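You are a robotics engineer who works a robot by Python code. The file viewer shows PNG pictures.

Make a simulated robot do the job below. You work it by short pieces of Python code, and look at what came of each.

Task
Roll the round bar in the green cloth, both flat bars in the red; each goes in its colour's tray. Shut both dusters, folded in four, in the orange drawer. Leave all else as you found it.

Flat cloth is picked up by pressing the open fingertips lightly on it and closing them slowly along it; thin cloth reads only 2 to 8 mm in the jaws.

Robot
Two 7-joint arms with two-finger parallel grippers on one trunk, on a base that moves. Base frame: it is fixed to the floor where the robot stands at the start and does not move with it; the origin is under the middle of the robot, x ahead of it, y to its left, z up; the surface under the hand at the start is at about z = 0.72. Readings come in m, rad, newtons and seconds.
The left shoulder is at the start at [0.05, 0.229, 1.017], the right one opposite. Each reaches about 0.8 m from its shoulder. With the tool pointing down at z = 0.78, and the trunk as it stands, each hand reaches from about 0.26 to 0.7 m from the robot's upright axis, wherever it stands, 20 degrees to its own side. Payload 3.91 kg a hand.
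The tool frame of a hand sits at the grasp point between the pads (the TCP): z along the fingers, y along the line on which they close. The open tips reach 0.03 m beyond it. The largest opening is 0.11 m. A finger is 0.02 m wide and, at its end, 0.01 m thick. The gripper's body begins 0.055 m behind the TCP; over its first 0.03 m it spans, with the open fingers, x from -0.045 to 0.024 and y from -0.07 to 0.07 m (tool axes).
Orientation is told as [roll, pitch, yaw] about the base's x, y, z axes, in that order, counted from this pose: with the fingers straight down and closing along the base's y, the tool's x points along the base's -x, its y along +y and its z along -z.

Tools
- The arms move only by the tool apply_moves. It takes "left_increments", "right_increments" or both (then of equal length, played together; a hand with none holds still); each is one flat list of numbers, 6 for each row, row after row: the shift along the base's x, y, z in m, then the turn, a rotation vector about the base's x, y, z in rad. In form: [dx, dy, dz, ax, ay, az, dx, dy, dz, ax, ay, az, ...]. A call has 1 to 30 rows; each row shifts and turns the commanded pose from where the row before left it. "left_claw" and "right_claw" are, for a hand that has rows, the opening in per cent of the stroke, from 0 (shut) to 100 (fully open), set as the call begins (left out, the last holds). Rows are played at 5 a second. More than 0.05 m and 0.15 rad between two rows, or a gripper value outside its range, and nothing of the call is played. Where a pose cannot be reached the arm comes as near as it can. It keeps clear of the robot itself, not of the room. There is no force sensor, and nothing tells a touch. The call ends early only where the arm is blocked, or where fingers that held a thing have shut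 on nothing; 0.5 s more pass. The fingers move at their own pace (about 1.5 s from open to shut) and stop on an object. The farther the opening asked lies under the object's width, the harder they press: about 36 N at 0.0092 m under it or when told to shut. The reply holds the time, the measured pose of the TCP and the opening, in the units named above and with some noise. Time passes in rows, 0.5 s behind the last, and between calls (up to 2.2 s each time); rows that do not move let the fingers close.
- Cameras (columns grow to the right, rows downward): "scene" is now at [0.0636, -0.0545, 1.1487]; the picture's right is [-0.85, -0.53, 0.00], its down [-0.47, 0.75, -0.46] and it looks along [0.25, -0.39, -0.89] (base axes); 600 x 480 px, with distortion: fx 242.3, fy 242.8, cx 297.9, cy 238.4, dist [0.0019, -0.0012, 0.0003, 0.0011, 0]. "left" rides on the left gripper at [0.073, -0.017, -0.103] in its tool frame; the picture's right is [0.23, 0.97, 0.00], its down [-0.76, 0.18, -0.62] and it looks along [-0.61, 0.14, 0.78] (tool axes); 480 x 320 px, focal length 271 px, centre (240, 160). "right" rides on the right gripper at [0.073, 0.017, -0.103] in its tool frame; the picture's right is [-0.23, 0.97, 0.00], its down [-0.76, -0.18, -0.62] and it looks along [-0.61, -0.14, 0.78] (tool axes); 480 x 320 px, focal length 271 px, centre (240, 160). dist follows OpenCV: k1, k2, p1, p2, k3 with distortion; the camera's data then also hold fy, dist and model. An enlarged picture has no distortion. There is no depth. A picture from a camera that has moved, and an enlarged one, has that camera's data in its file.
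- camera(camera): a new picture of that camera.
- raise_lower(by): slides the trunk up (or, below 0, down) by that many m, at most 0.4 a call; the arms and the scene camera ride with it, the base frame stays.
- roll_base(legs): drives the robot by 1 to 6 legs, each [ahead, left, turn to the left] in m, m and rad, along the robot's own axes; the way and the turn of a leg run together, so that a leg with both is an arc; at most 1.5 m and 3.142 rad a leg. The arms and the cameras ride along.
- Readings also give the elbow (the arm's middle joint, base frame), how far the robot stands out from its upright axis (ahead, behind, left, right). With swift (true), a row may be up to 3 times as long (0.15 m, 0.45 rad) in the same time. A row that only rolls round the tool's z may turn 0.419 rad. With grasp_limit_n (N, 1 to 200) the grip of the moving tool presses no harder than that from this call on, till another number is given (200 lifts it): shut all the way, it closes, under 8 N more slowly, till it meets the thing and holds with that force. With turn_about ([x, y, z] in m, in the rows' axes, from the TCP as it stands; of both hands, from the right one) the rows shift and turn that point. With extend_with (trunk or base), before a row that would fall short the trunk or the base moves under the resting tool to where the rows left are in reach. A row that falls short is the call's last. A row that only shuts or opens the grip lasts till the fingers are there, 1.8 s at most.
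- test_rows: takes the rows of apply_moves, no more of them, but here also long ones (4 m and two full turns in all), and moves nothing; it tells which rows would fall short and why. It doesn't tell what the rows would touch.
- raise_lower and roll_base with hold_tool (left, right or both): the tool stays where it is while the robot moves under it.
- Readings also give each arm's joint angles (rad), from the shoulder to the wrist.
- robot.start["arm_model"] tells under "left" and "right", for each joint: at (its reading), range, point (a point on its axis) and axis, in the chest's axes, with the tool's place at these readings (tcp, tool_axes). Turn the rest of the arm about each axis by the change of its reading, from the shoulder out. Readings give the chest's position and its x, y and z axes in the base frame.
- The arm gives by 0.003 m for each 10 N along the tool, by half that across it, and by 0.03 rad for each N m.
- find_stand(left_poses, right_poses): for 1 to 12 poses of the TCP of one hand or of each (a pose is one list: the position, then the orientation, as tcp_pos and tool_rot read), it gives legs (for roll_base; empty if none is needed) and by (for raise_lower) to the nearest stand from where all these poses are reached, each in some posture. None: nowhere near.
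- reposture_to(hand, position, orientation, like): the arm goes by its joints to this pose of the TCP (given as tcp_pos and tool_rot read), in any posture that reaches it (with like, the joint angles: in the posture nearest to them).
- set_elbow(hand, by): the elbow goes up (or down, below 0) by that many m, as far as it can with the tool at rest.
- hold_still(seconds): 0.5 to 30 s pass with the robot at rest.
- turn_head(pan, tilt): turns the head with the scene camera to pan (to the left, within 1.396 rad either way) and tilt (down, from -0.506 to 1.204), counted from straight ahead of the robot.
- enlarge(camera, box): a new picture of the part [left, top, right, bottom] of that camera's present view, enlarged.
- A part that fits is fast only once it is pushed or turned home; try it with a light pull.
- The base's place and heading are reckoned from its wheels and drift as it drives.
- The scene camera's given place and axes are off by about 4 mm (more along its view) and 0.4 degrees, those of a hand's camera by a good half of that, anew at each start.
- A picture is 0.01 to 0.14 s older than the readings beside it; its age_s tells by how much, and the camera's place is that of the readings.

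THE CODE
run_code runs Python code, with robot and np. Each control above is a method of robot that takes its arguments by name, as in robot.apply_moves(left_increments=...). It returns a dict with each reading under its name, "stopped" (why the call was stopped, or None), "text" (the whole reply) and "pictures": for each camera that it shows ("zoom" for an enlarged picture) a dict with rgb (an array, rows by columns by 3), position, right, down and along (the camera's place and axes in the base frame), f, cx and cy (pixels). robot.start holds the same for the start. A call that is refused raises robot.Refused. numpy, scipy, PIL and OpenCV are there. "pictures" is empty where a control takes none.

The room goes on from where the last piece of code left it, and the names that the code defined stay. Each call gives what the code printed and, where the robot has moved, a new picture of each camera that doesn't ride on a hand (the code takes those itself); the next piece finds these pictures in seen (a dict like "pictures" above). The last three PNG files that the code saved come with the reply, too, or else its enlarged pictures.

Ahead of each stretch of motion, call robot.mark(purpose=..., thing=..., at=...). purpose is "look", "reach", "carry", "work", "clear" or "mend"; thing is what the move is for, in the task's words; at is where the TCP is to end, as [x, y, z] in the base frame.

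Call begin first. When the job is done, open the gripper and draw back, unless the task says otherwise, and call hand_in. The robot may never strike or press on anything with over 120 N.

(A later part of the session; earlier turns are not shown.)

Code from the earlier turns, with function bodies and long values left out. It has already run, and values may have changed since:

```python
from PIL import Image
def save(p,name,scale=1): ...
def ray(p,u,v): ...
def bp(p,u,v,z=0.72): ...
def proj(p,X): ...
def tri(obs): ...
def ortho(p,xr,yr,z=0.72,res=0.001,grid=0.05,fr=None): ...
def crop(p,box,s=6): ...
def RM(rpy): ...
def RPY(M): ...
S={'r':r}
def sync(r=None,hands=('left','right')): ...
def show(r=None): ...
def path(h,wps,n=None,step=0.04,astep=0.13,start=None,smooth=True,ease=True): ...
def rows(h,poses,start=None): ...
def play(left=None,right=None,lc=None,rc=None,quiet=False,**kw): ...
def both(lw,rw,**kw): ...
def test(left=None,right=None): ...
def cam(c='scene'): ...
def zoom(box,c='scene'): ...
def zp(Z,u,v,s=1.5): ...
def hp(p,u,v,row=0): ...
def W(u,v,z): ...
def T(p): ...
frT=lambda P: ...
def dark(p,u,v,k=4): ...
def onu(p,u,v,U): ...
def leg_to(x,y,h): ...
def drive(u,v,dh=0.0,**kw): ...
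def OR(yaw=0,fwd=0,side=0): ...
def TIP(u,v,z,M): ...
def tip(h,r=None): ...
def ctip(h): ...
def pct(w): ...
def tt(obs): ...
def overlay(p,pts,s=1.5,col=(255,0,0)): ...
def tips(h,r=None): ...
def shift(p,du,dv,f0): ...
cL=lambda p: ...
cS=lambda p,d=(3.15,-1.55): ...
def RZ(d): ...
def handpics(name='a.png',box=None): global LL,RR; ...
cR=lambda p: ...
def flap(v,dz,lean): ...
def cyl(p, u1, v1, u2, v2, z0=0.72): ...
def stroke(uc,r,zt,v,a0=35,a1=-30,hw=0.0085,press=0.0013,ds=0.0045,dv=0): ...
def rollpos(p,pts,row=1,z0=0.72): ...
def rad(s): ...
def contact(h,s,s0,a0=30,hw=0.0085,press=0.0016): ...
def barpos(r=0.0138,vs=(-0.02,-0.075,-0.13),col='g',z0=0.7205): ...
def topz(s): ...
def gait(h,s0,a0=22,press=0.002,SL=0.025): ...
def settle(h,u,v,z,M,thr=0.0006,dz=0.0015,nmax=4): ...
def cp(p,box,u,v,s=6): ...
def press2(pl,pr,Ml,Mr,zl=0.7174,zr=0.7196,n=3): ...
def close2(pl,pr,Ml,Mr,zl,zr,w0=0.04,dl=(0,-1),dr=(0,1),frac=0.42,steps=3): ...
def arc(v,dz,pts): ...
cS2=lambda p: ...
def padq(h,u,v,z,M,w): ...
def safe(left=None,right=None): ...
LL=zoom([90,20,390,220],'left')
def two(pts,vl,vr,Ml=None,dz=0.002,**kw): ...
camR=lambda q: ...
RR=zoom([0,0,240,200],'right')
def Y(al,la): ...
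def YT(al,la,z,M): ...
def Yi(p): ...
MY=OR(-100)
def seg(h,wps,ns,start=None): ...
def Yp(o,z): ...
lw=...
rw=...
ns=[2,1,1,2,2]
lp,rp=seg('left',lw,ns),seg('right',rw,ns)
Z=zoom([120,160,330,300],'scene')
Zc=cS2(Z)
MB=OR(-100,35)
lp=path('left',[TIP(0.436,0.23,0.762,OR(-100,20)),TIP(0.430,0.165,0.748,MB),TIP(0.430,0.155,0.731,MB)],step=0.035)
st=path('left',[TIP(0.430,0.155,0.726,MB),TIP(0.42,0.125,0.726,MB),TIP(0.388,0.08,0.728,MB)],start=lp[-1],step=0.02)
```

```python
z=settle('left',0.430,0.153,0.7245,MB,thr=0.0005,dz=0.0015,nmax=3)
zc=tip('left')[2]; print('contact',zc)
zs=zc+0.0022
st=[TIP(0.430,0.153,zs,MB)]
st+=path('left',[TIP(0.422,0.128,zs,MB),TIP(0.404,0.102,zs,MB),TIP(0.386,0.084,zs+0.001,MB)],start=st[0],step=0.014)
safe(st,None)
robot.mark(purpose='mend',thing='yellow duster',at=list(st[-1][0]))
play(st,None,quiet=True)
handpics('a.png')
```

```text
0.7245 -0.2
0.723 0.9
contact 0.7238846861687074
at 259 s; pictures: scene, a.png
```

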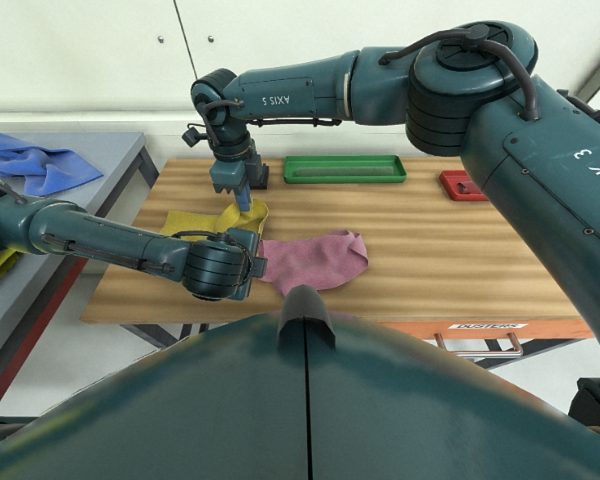

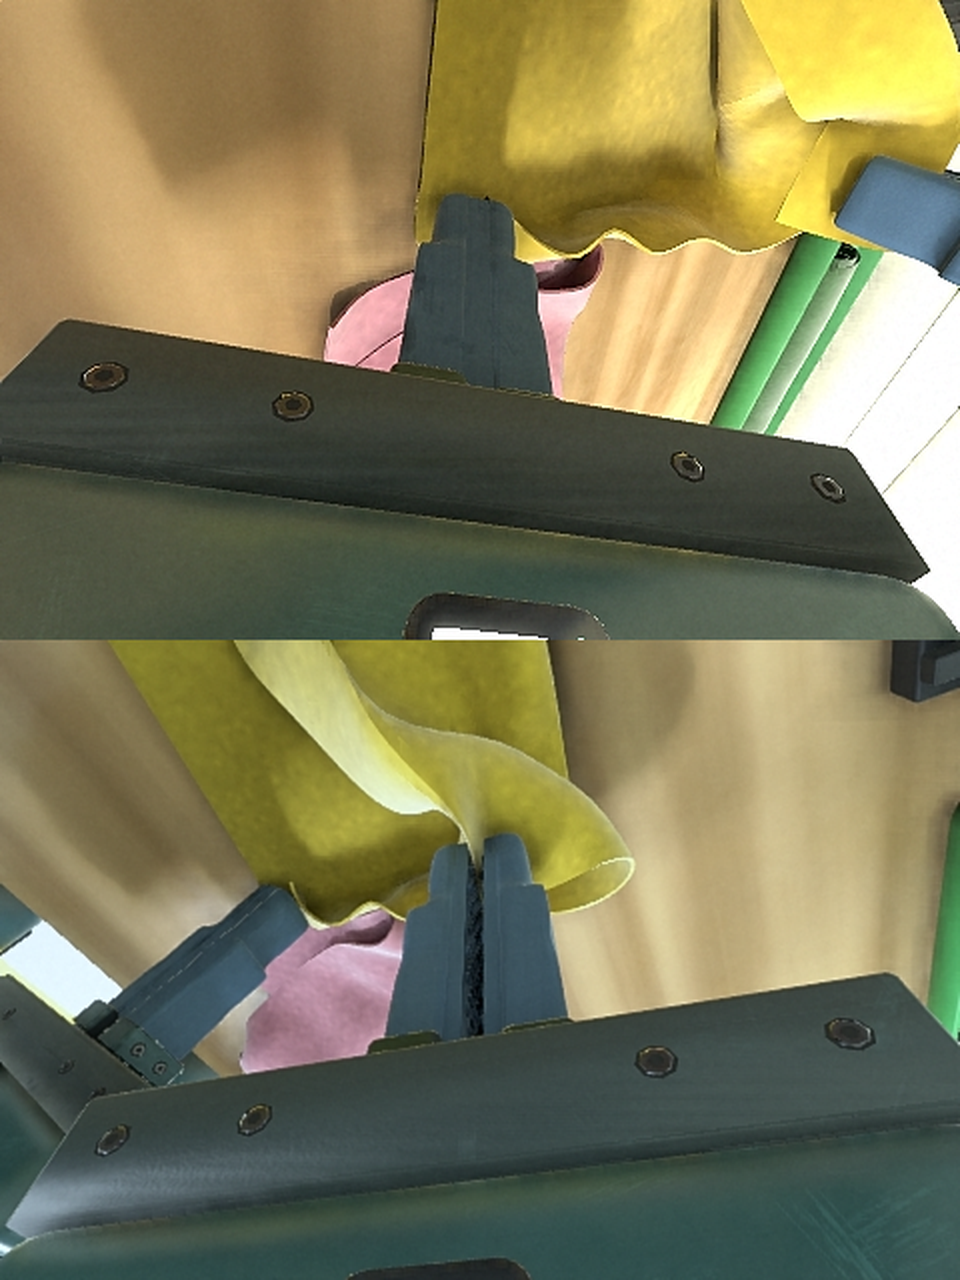

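```python
ZL=zoom([180,70,360,190],'left'); save(ZL,'zl.png',2)
ZR=zoom([110,90,230,170],'right'); save(ZR,'zr.png',2)
Z=zoom([130,170,330,310],'scene'); save(Z,'z.png',1.6)
l2=cL(LL); r2=cR(RR)
for nm,o in dict(a=hp(l2,437,2),b=hp(l2,416,235)).items(): print(nm,T(bp(*o,0.7205)).round(3))
for nm,o in dict(a=hp(r2,115,642,1),b=hp(r2,255,875,1),f1=hp(r2,547,642,1),f2=hp(r2,567,770,1)).items(): print(nm,T(bp(*o,0.7205)).round(3))
```

```text
a [0.377 0.14  0.72 ]
b [0.371 0.085 0.72 ]
a [0.39  0.183 0.72 ]
b [0.376 0.095 0.72 ]
f1 [0.52  0.128 0.72 ]
f2 [0.513 0.085 0.72 ]
at 259 s; pictures: zl.png, zr.png, z.png
```

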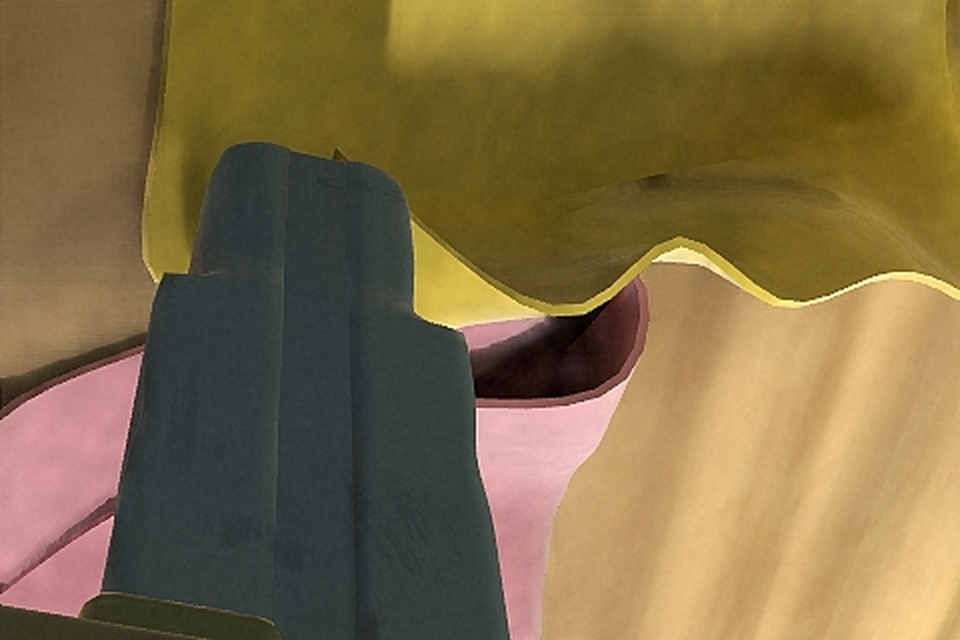

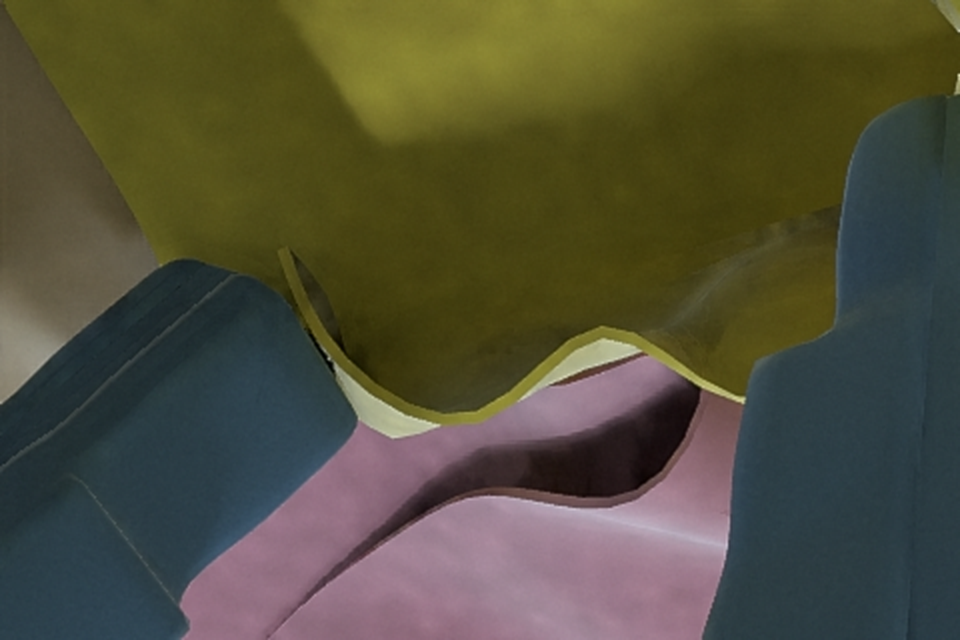

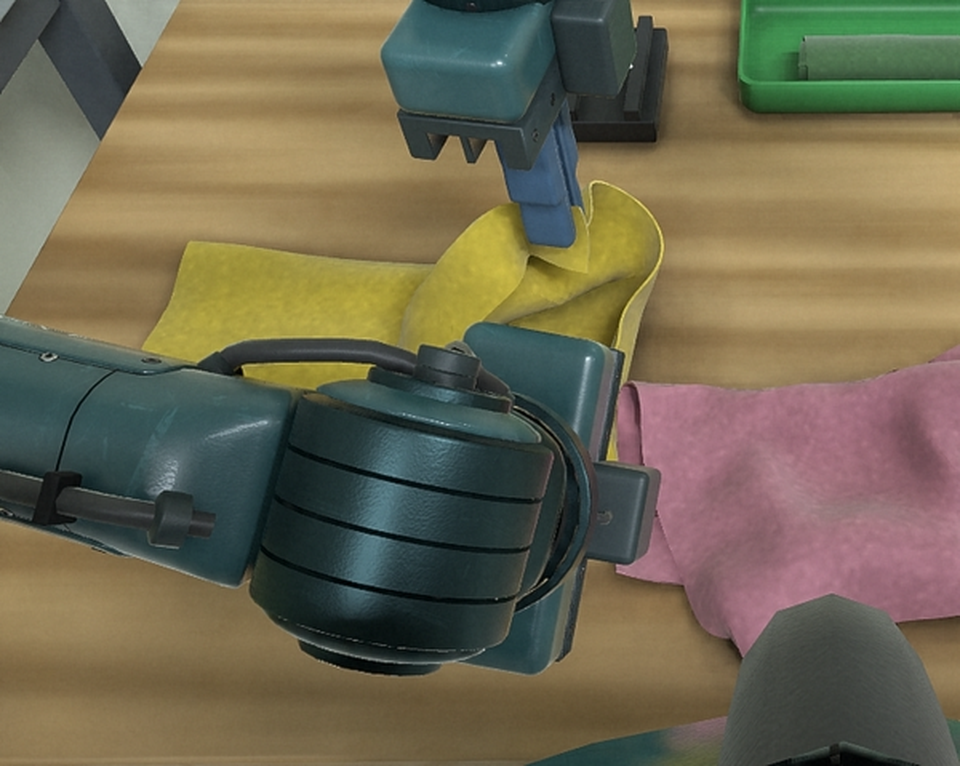

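```python
st=path('left',[TIP(0.376,0.072,0.731,MB),TIP(0.368,0.072,0.76,MB),TIP(0.38,0.16,0.80,OR(-100,25)),TIP(0.40,0.27,0.82,OR(-100,10))],step=0.03)
safe(st,None)
robot.mark(purpose='clear',thing='yellow duster',at=list(st[-1][0]))
play(st,None,quiet=True)
handpics('a.png')
Z=zoom([130,170,330,310],'scene'); Zc=cS2(Z); save(Z,'z.png',1.6)
Image.fromarray(ortho(Zc,(0.33,0.62),(-0.03,0.36),0.721,0.0004,0.05,fr=frT)).save('o.png')
```

```text
at 261 s; pictures: scene, a.png, z.png, o.png
```

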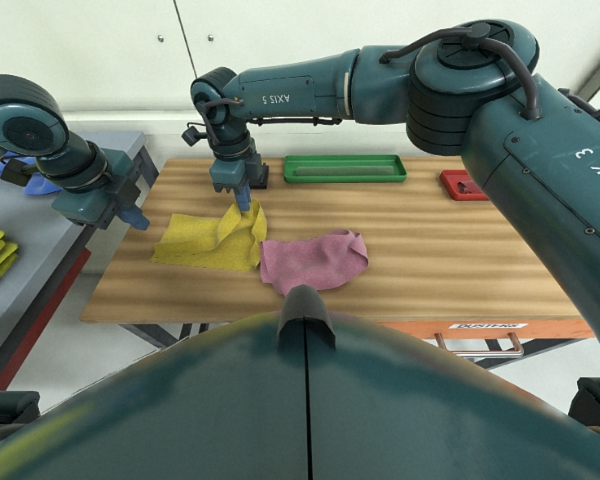

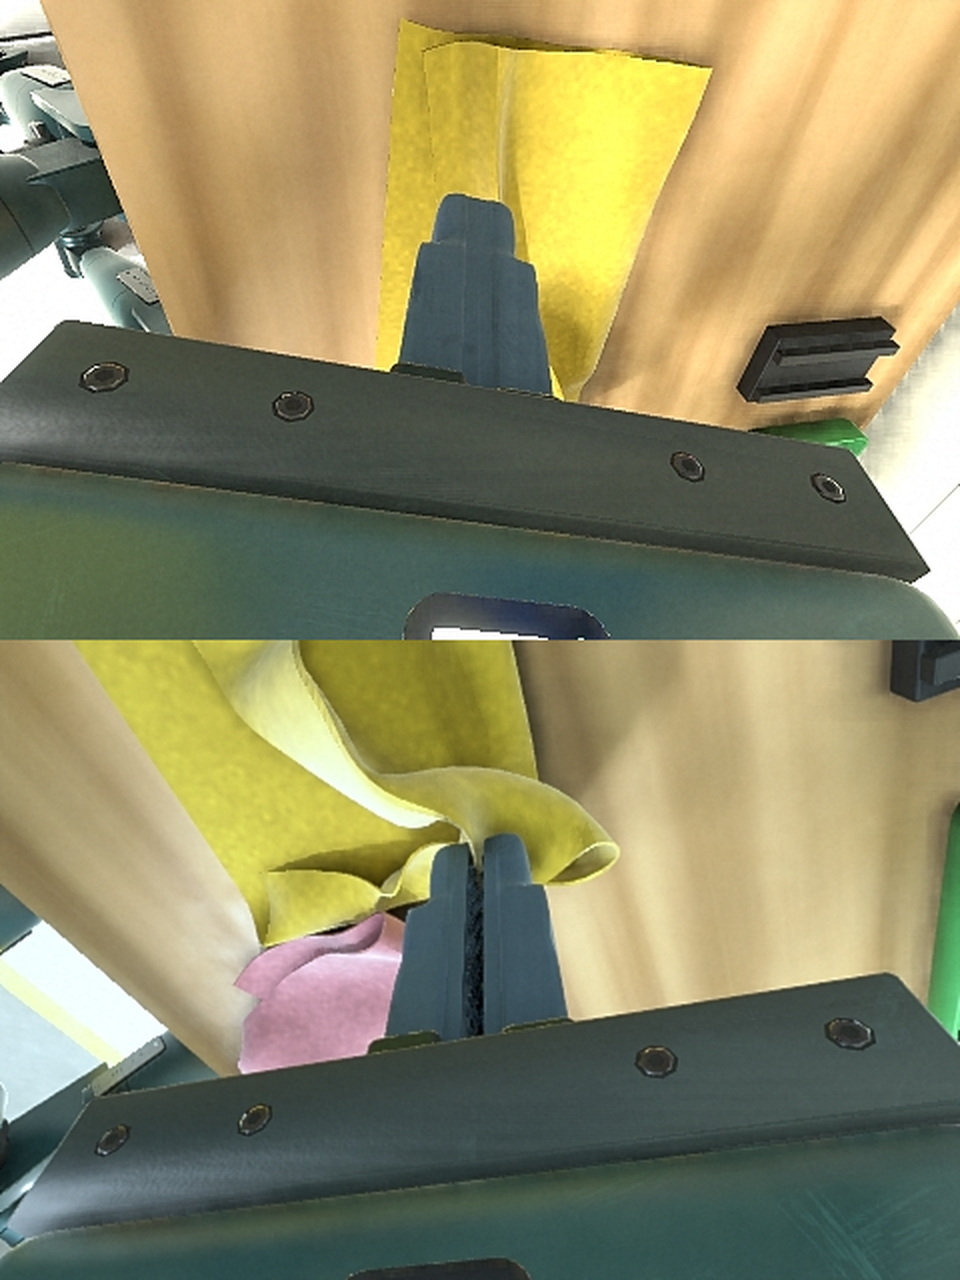

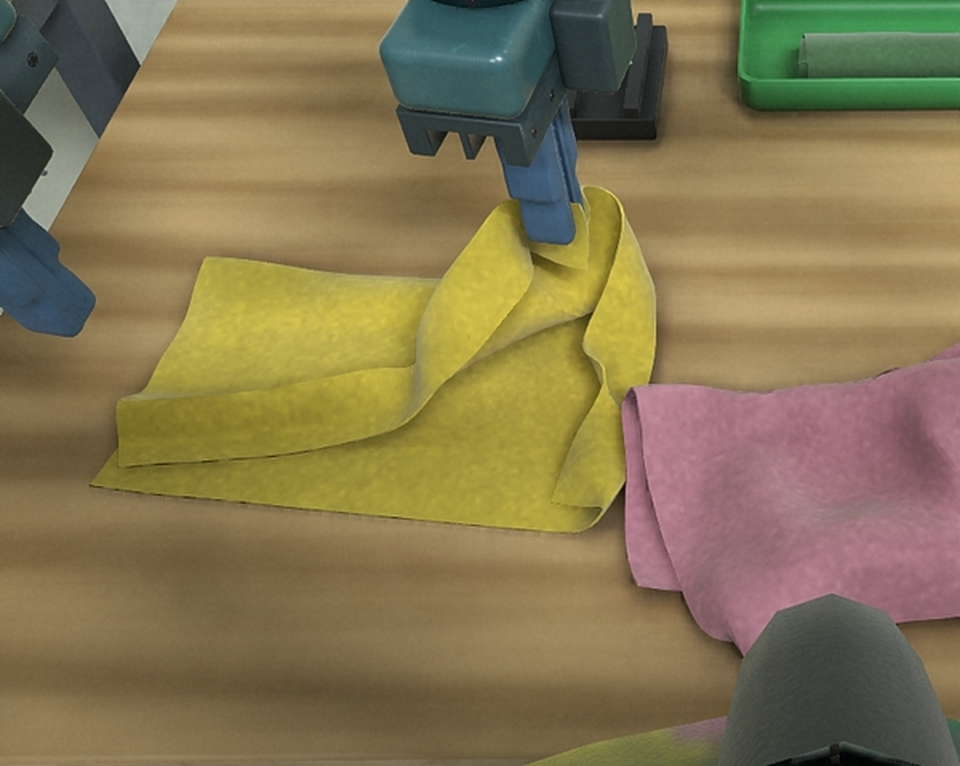

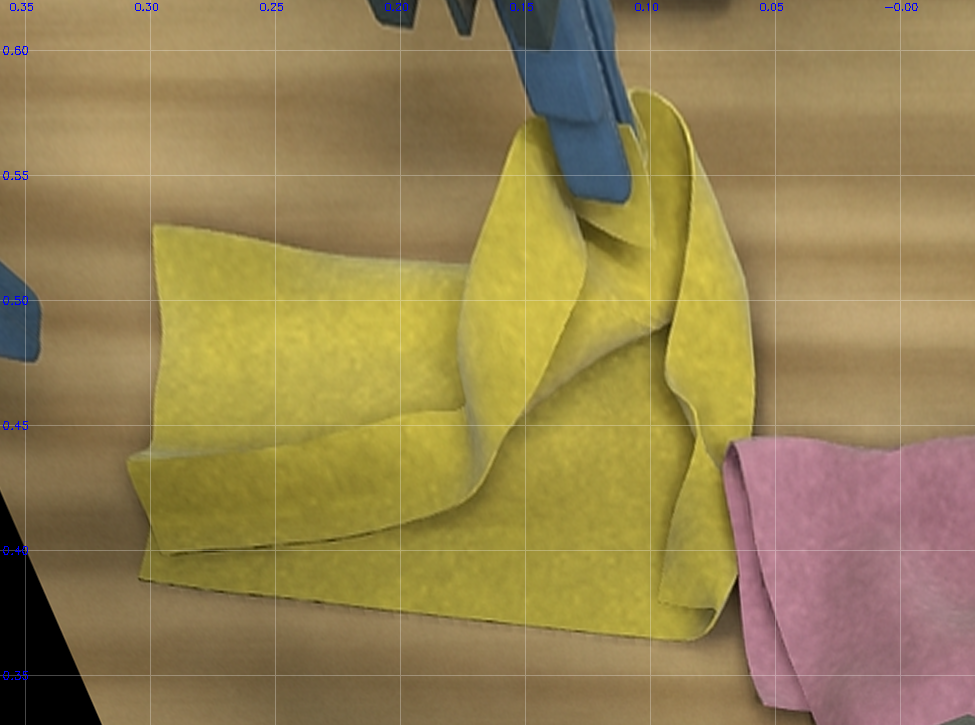

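```python
MY=OR(-96)
rp=path('right',[TIP(0.495,0.07,0.795,MY),TIP(0.495,0.038,0.793,MY)],step=0.018)
safe(None,rp)
robot.mark(purpose='work',thing='yellow duster',at=list(rp[-1][0]))
play(None,rp,quiet=True)
handpics('a.png')
Z=zoom([130,170,330,310],'scene'); Zc=cS2(Z); save(Z,'z.png',1.6)
Image.fromarray(ortho(Zc,(0.33,0.62),(-0.03,0.36),0.721,0.0004,0.05,fr=frT)).save('o.png')
```

```text
at 262 s; pictures: scene, a.png, z.png, o.png
```

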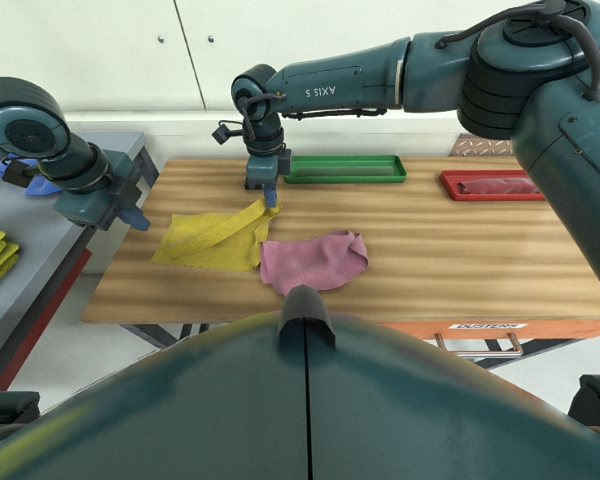

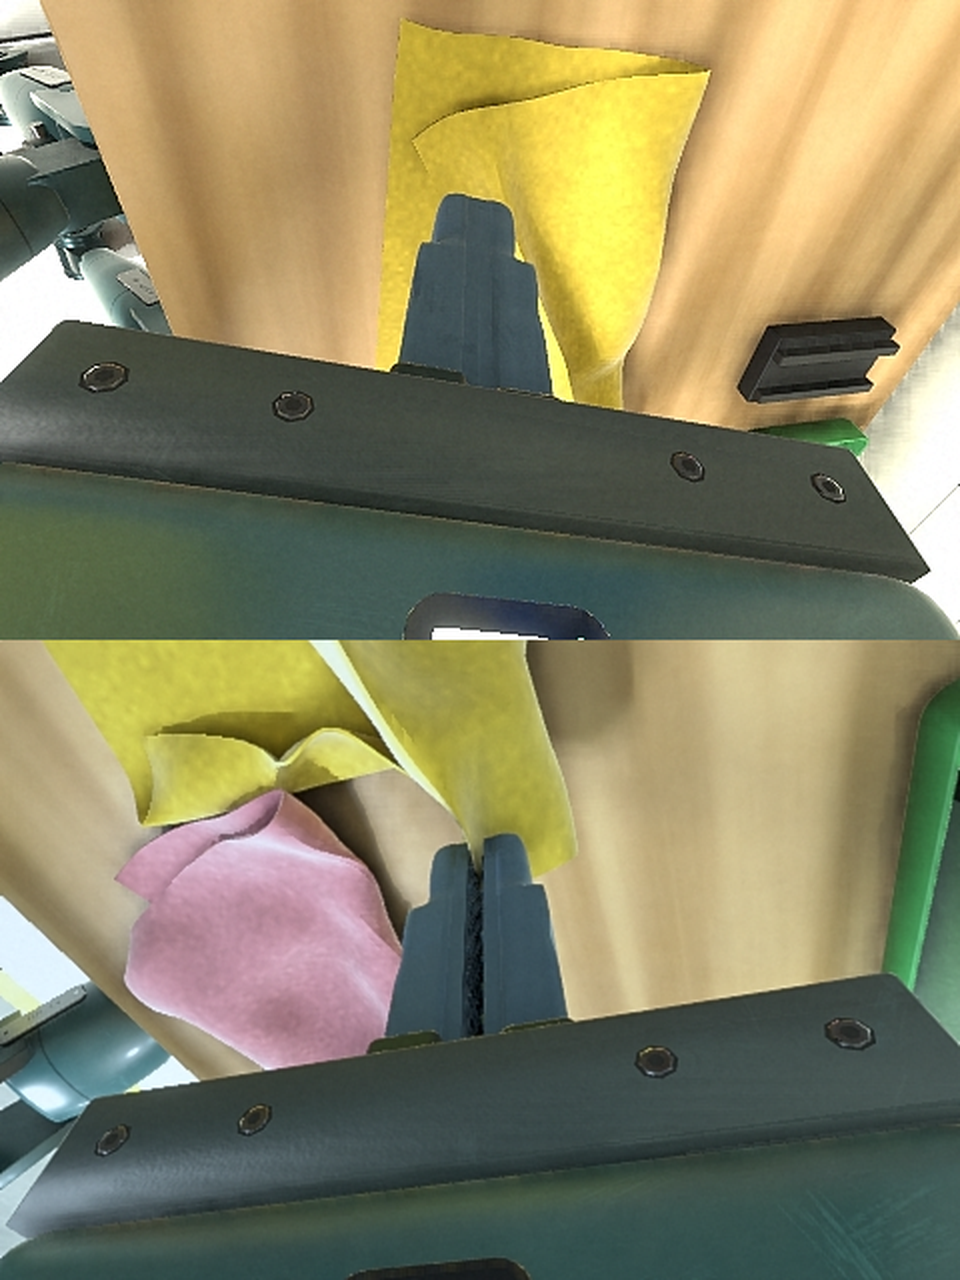

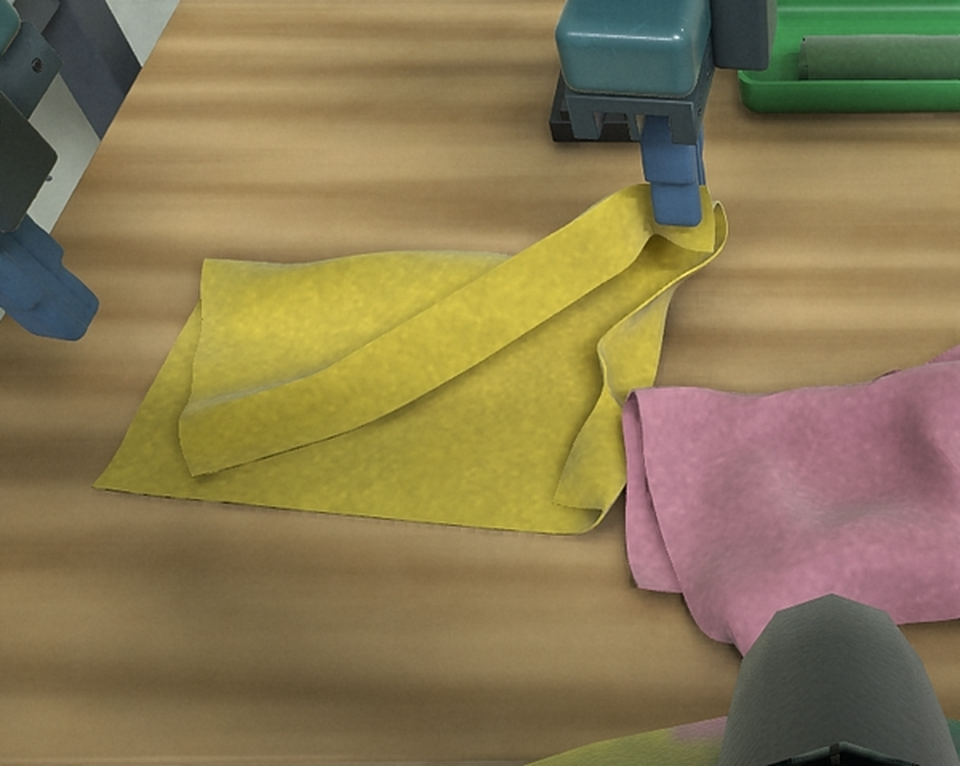

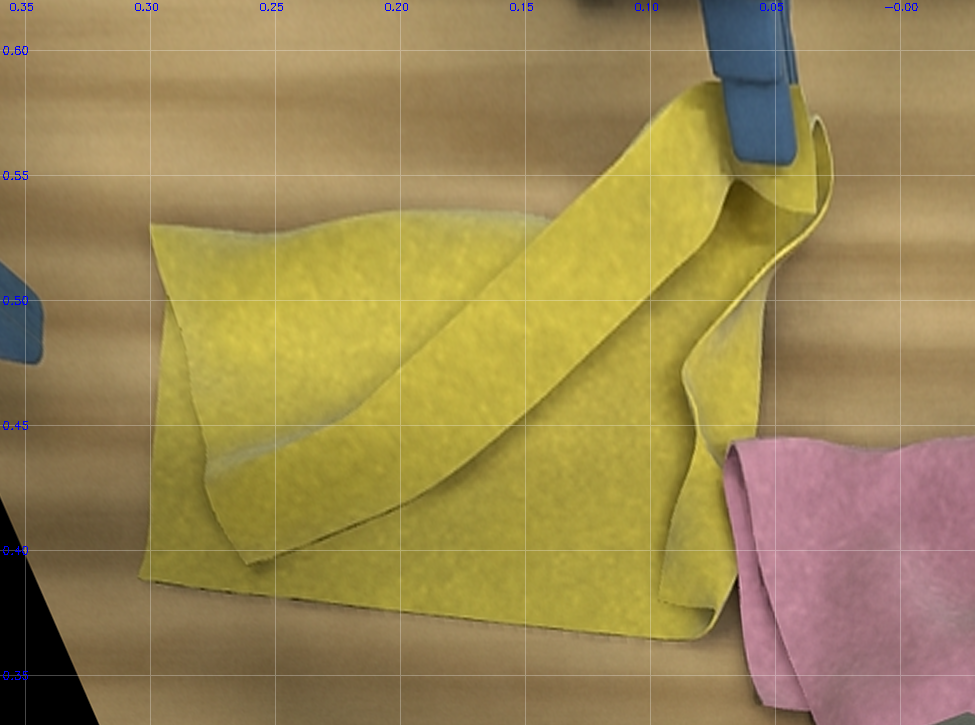

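```python
l2=cL(LL); r2=cR(RR)
print('B',tt([hp(l2,413,140),zp(Zc,193,476,1.6)]))
print('C',tt([hp(l2,401,19),zp(Zc,93,487,1.6)]))
print('ridge end',tt([hp(l2,456,112),zp(Zc,182,412,1.6)]))
print('foldL',tt([hp(l2,710,71),zp(Zc,203,260,1.6)]))
print('D',tt([hp(r2,150,736,1),zp(Zc,552,501,1.6)]),'S',tt([hp(r2,282,792,1),zp(Zc,635,391,1.6)]),'E',T(bp(*zp(Zc,590,533,1.6),0.722)))
ZL=zoom([180,0,360,120],'left'); save(ZL,'zl.png',2)
Z2=zoom([145,205,225,275],'scene'); save(Z2,'z2.png',1.5)
```

```text
B (array([0.3924, 0.26  , 0.7231]), array([0.6, 0.6]))
C (array([0.3886, 0.3049, 0.7202]), array([0.6, 0.6]))
ridge end (array([0.414 , 0.2715, 0.7336]), array([6.8, 6.8]))
foldL (array([0.5152, 0.2913, 0.7333]), array([1.7, 1.7]))
D (array([0.3822, 0.0953, 0.7197]), array([2.1, 2.1])) S (array([0.4275, 0.0631, 0.7403]), array([1., 1.])) E [0.36404045 0.07789454 0.722     ]
at 262 s; pictures: zl.png, z2.png
```

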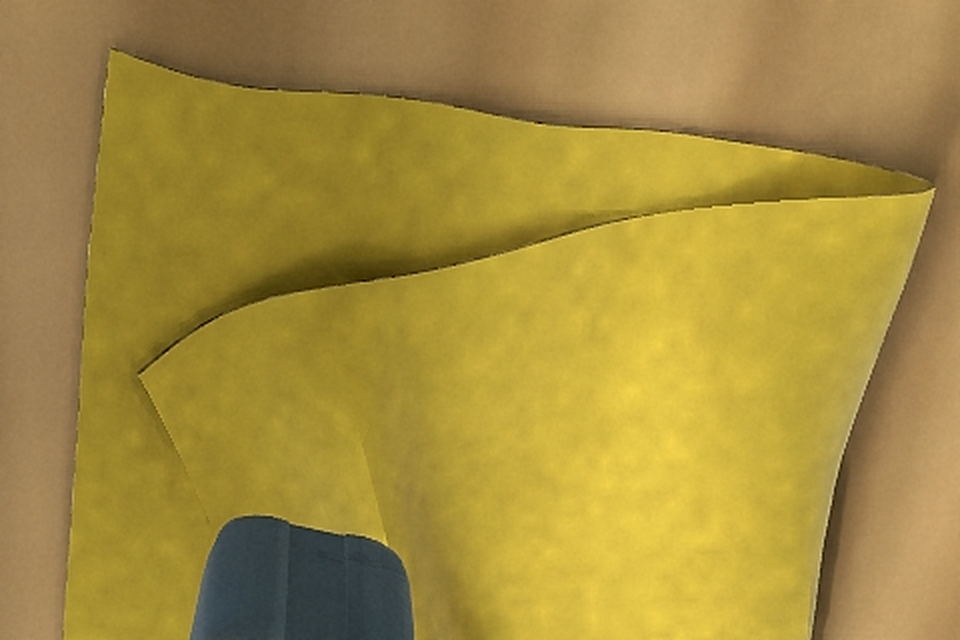

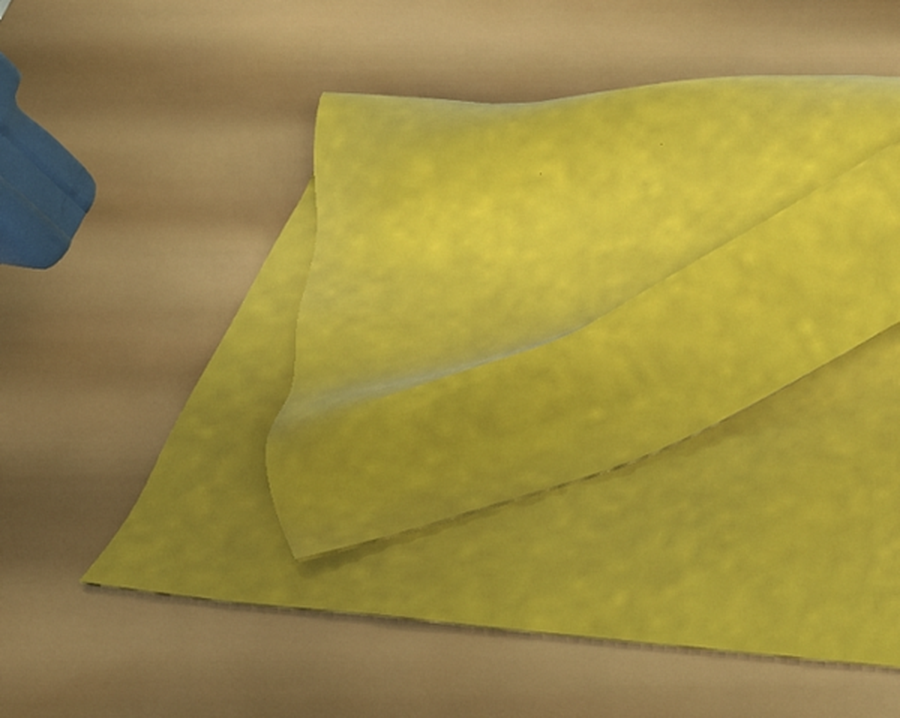

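```python
ML=OR(-70)
lp=path('left',[TIP(0.425,0.245,0.775,ML),TIP(0.427,0.242,0.74,ML)],step=0.03)
safe(lp,None)
robot.mark(purpose='mend',thing='yellow duster',at=list(TIP(0.427,0.242,0.7225,ML)[0]))
play(lp,None,lc=pct(0.055),quiet=True)
ZL=zoom([120,10,390,190],'left'); save(ZL,'zl.png',2)
Z2=zoom([145,195,245,275],'scene'); save(Z2,'z2.png',1.5)
```

```text
at 264 s; pictures: scene, zl.png, z2.png
```

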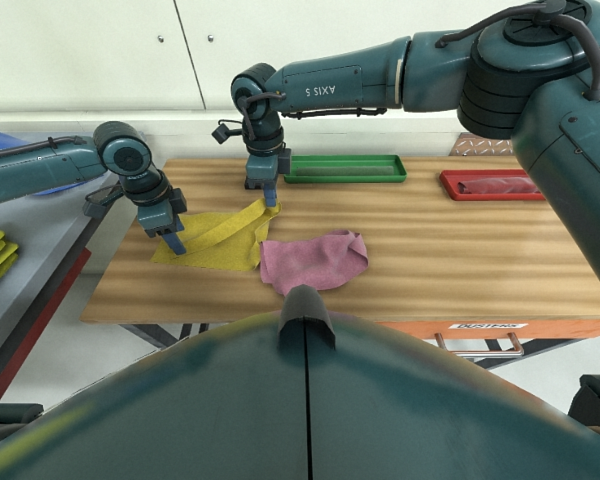

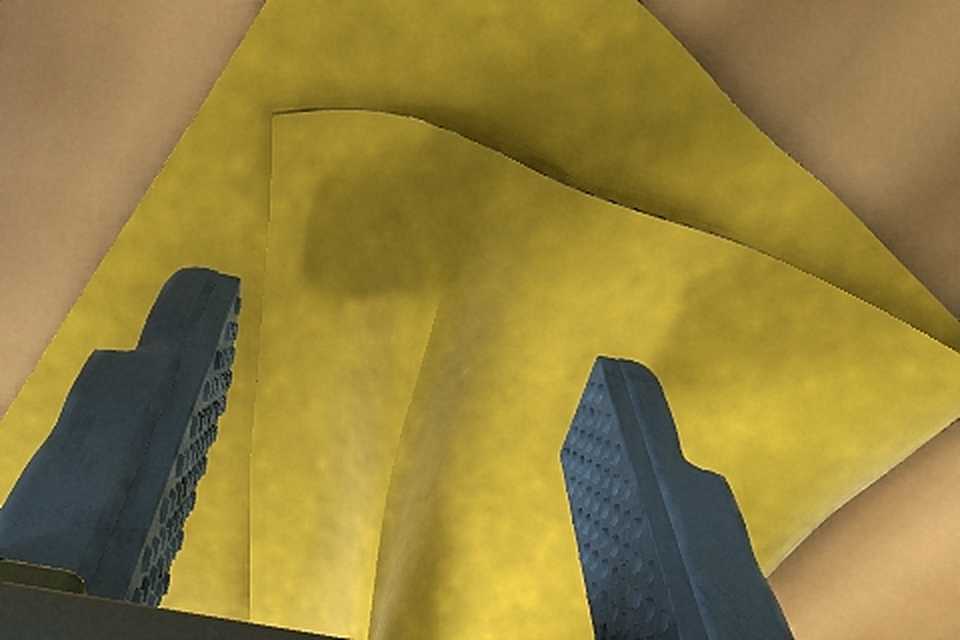

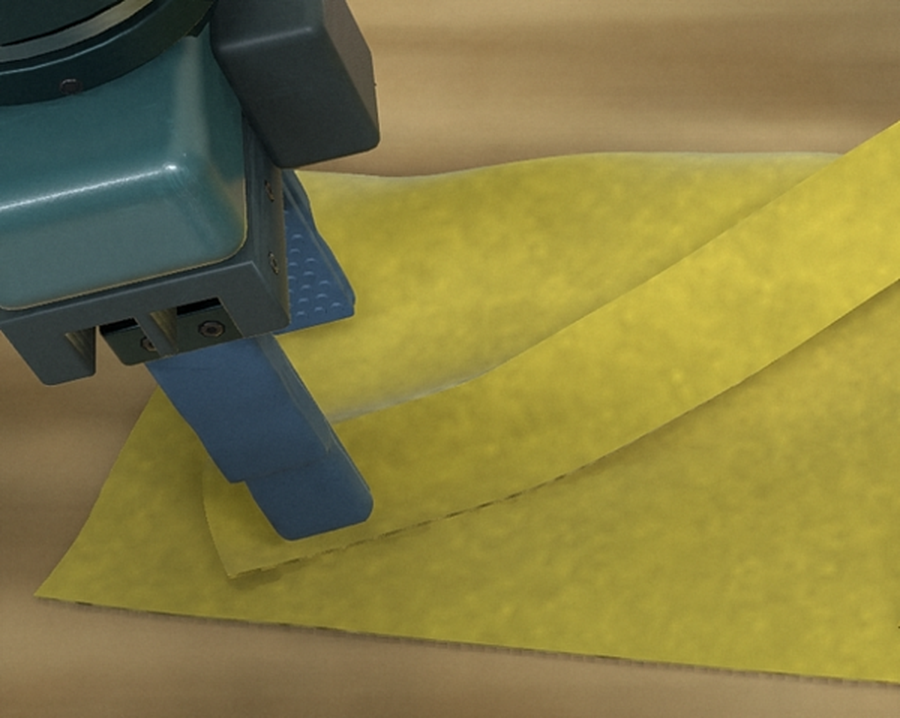

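```python
c=(0.4245,0.241)
play(path('left',[TIP(c[0],c[1],0.7226,ML)],n=3),None,quiet=True)
print(tip('left'))
for w in (0.04,0.026,0.013):
    play([TIP(c[0],c[1],0.7226,ML)],None,lc=pct(w),quiet=True)
ZL=zoom([120,10,390,190],'left'); save(ZL,'zl.png',2)
Z2=zoom([145,195,245,275],'scene'); save(Z2,'z2.png',1.5)
```

```text
[0.42407627 0.24012507 0.72270012]
at 267 s; pictures: scene, zl.png, z2.png
```

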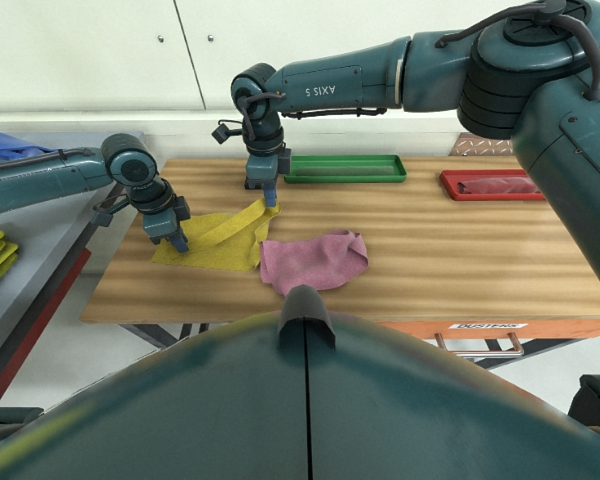

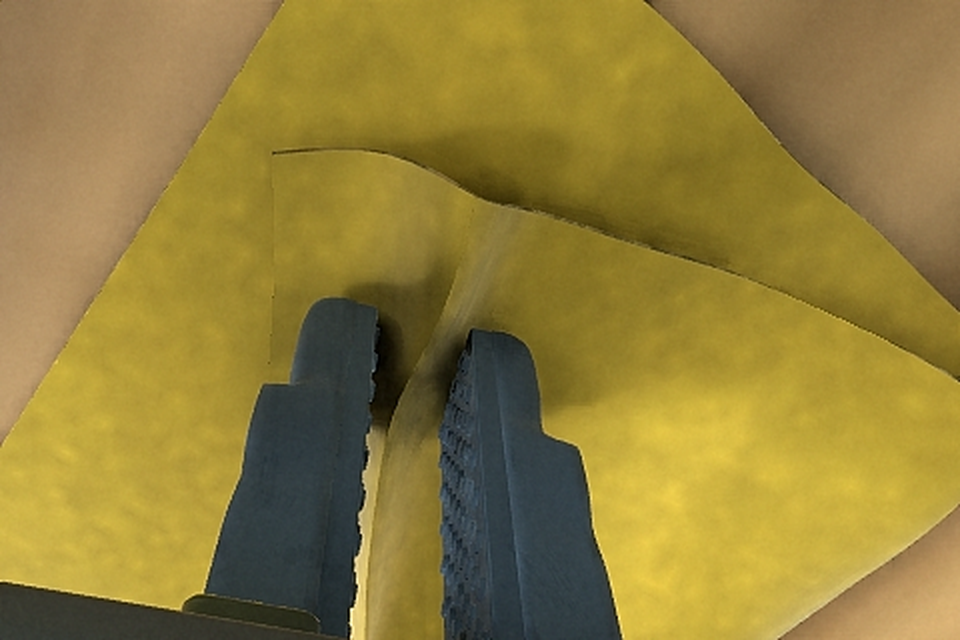

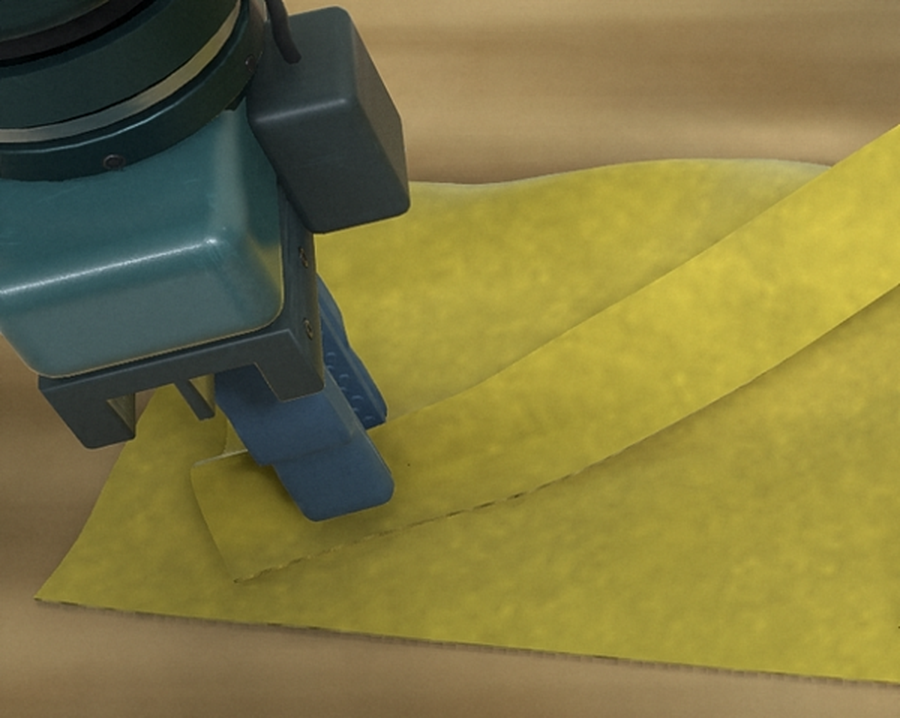

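```python
play([TIP(c[0],c[1],0.7212,ML)],None,quiet=True); print(tip('left'))
play([TIP(c[0],c[1],0.7212,ML)],None,lc=0,quiet=True); print(S['r']['left_gripper_width'])
play(path('left',[TIP(c[0]+0.006,c[1]+0.002,0.745,ML)],n=3),None,quiet=True); print(S['r']['left_gripper_width'])
ZL=zoom([120,10,390,190],'left'); save(ZL,'zl.png',2)
Z2=zoom([145,195,245,275],'scene'); save(Z2,'z2.png',1.5)
```

```text
[0.42424684 0.24032988 0.72180007]
0.0023
0.0023
at 270 s; pictures: scene, zl.png, z2.png
```

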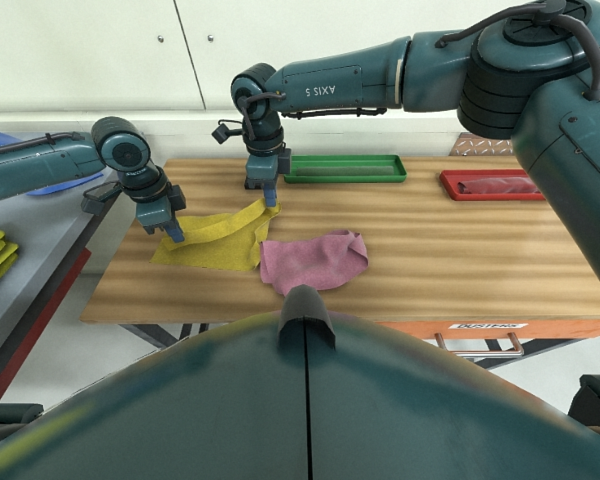

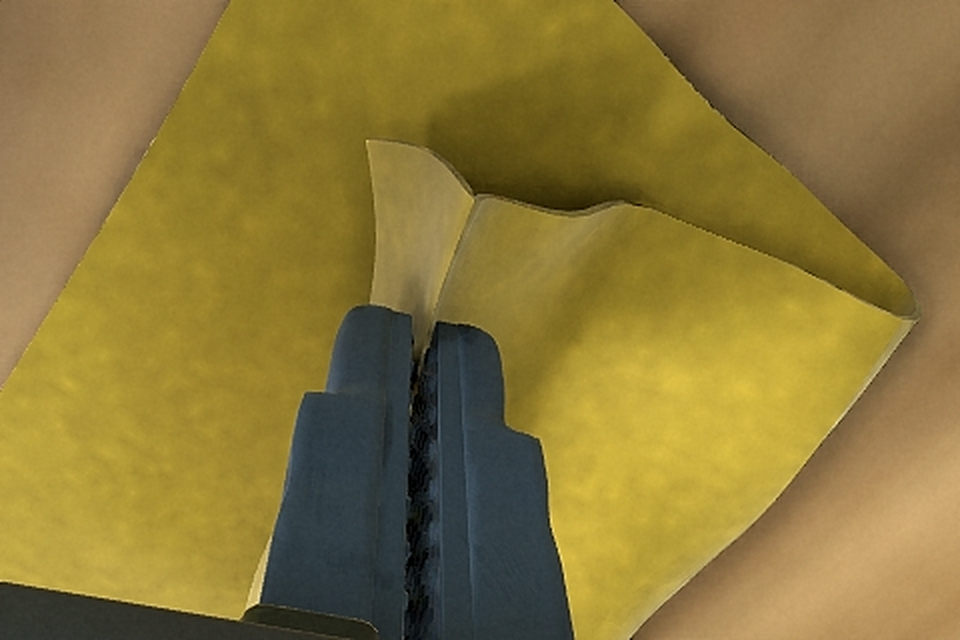

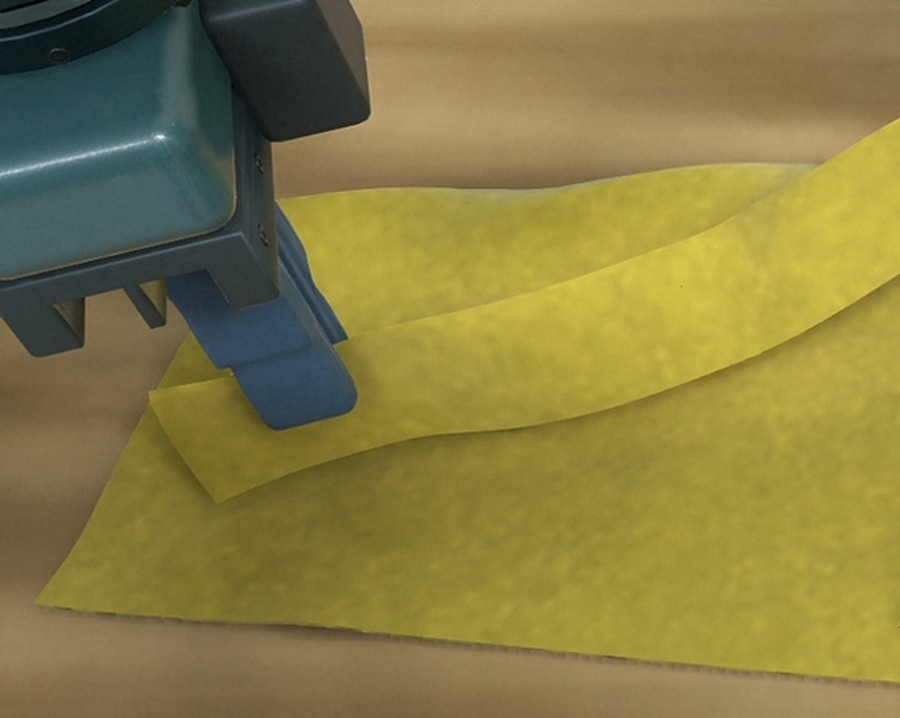

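```python
D0=np.array([0.3587,0.0296]); ang=np.deg2rad(-6.2); FA=np.array([np.cos(ang),np.sin(ang)]); FB=np.array([-np.sin(ang),np.cos(ang)])
MY=OR(-96)
print(Yi(tip('left')),Yi(tip('right')))
lw=[YT(0.07,0.233,0.778,OR(-85)),YT(0.072,0.245,0.79,MY),YT(0.047,0.246,0.766,MY),YT(0.036,0.246,0.745,MY),YT(0.034,0.246,0.7238,MY)]
rw=[YT(0.115,0.022,0.796,MY),YT(0.085,0.022,0.79,MY),YT(0.058,0.022,0.769,MY),YT(0.045,0.022,0.752,MY),YT(0.042,0.022,0.739,MY)]
ns=[2,2,2,1,2]
lp,rp=seg('left',lw,ns),seg('right',rw,ns)
print(np.round([np.linalg.norm(a[0]-b[0]) for a,b in zip(lp,rp)],3))
safe(lp,rp)
robot.mark(purpose='work',thing='yellow duster',at=list(lp[-1][0]))
play(lp,rp,quiet=True)
handpics('a.png')
Z=zoom([130,170,330,310],'scene'); Zc=cS2(Z); save(Z,'z.png',1.6)
Image.fromarray(ortho(Zc,(0.33,0.62),(-0.03,0.36),0.721,0.0004,0.05,fr=frT)).save('o.png')
```

```text
[0.0479 0.219  0.7449] [0.135  0.0228 0.793 ]
[0.216 0.216 0.219 0.223 0.225 0.224 0.224 0.224 0.225]
at 272 s; pictures: scene, a.png, z.png, o.png
```

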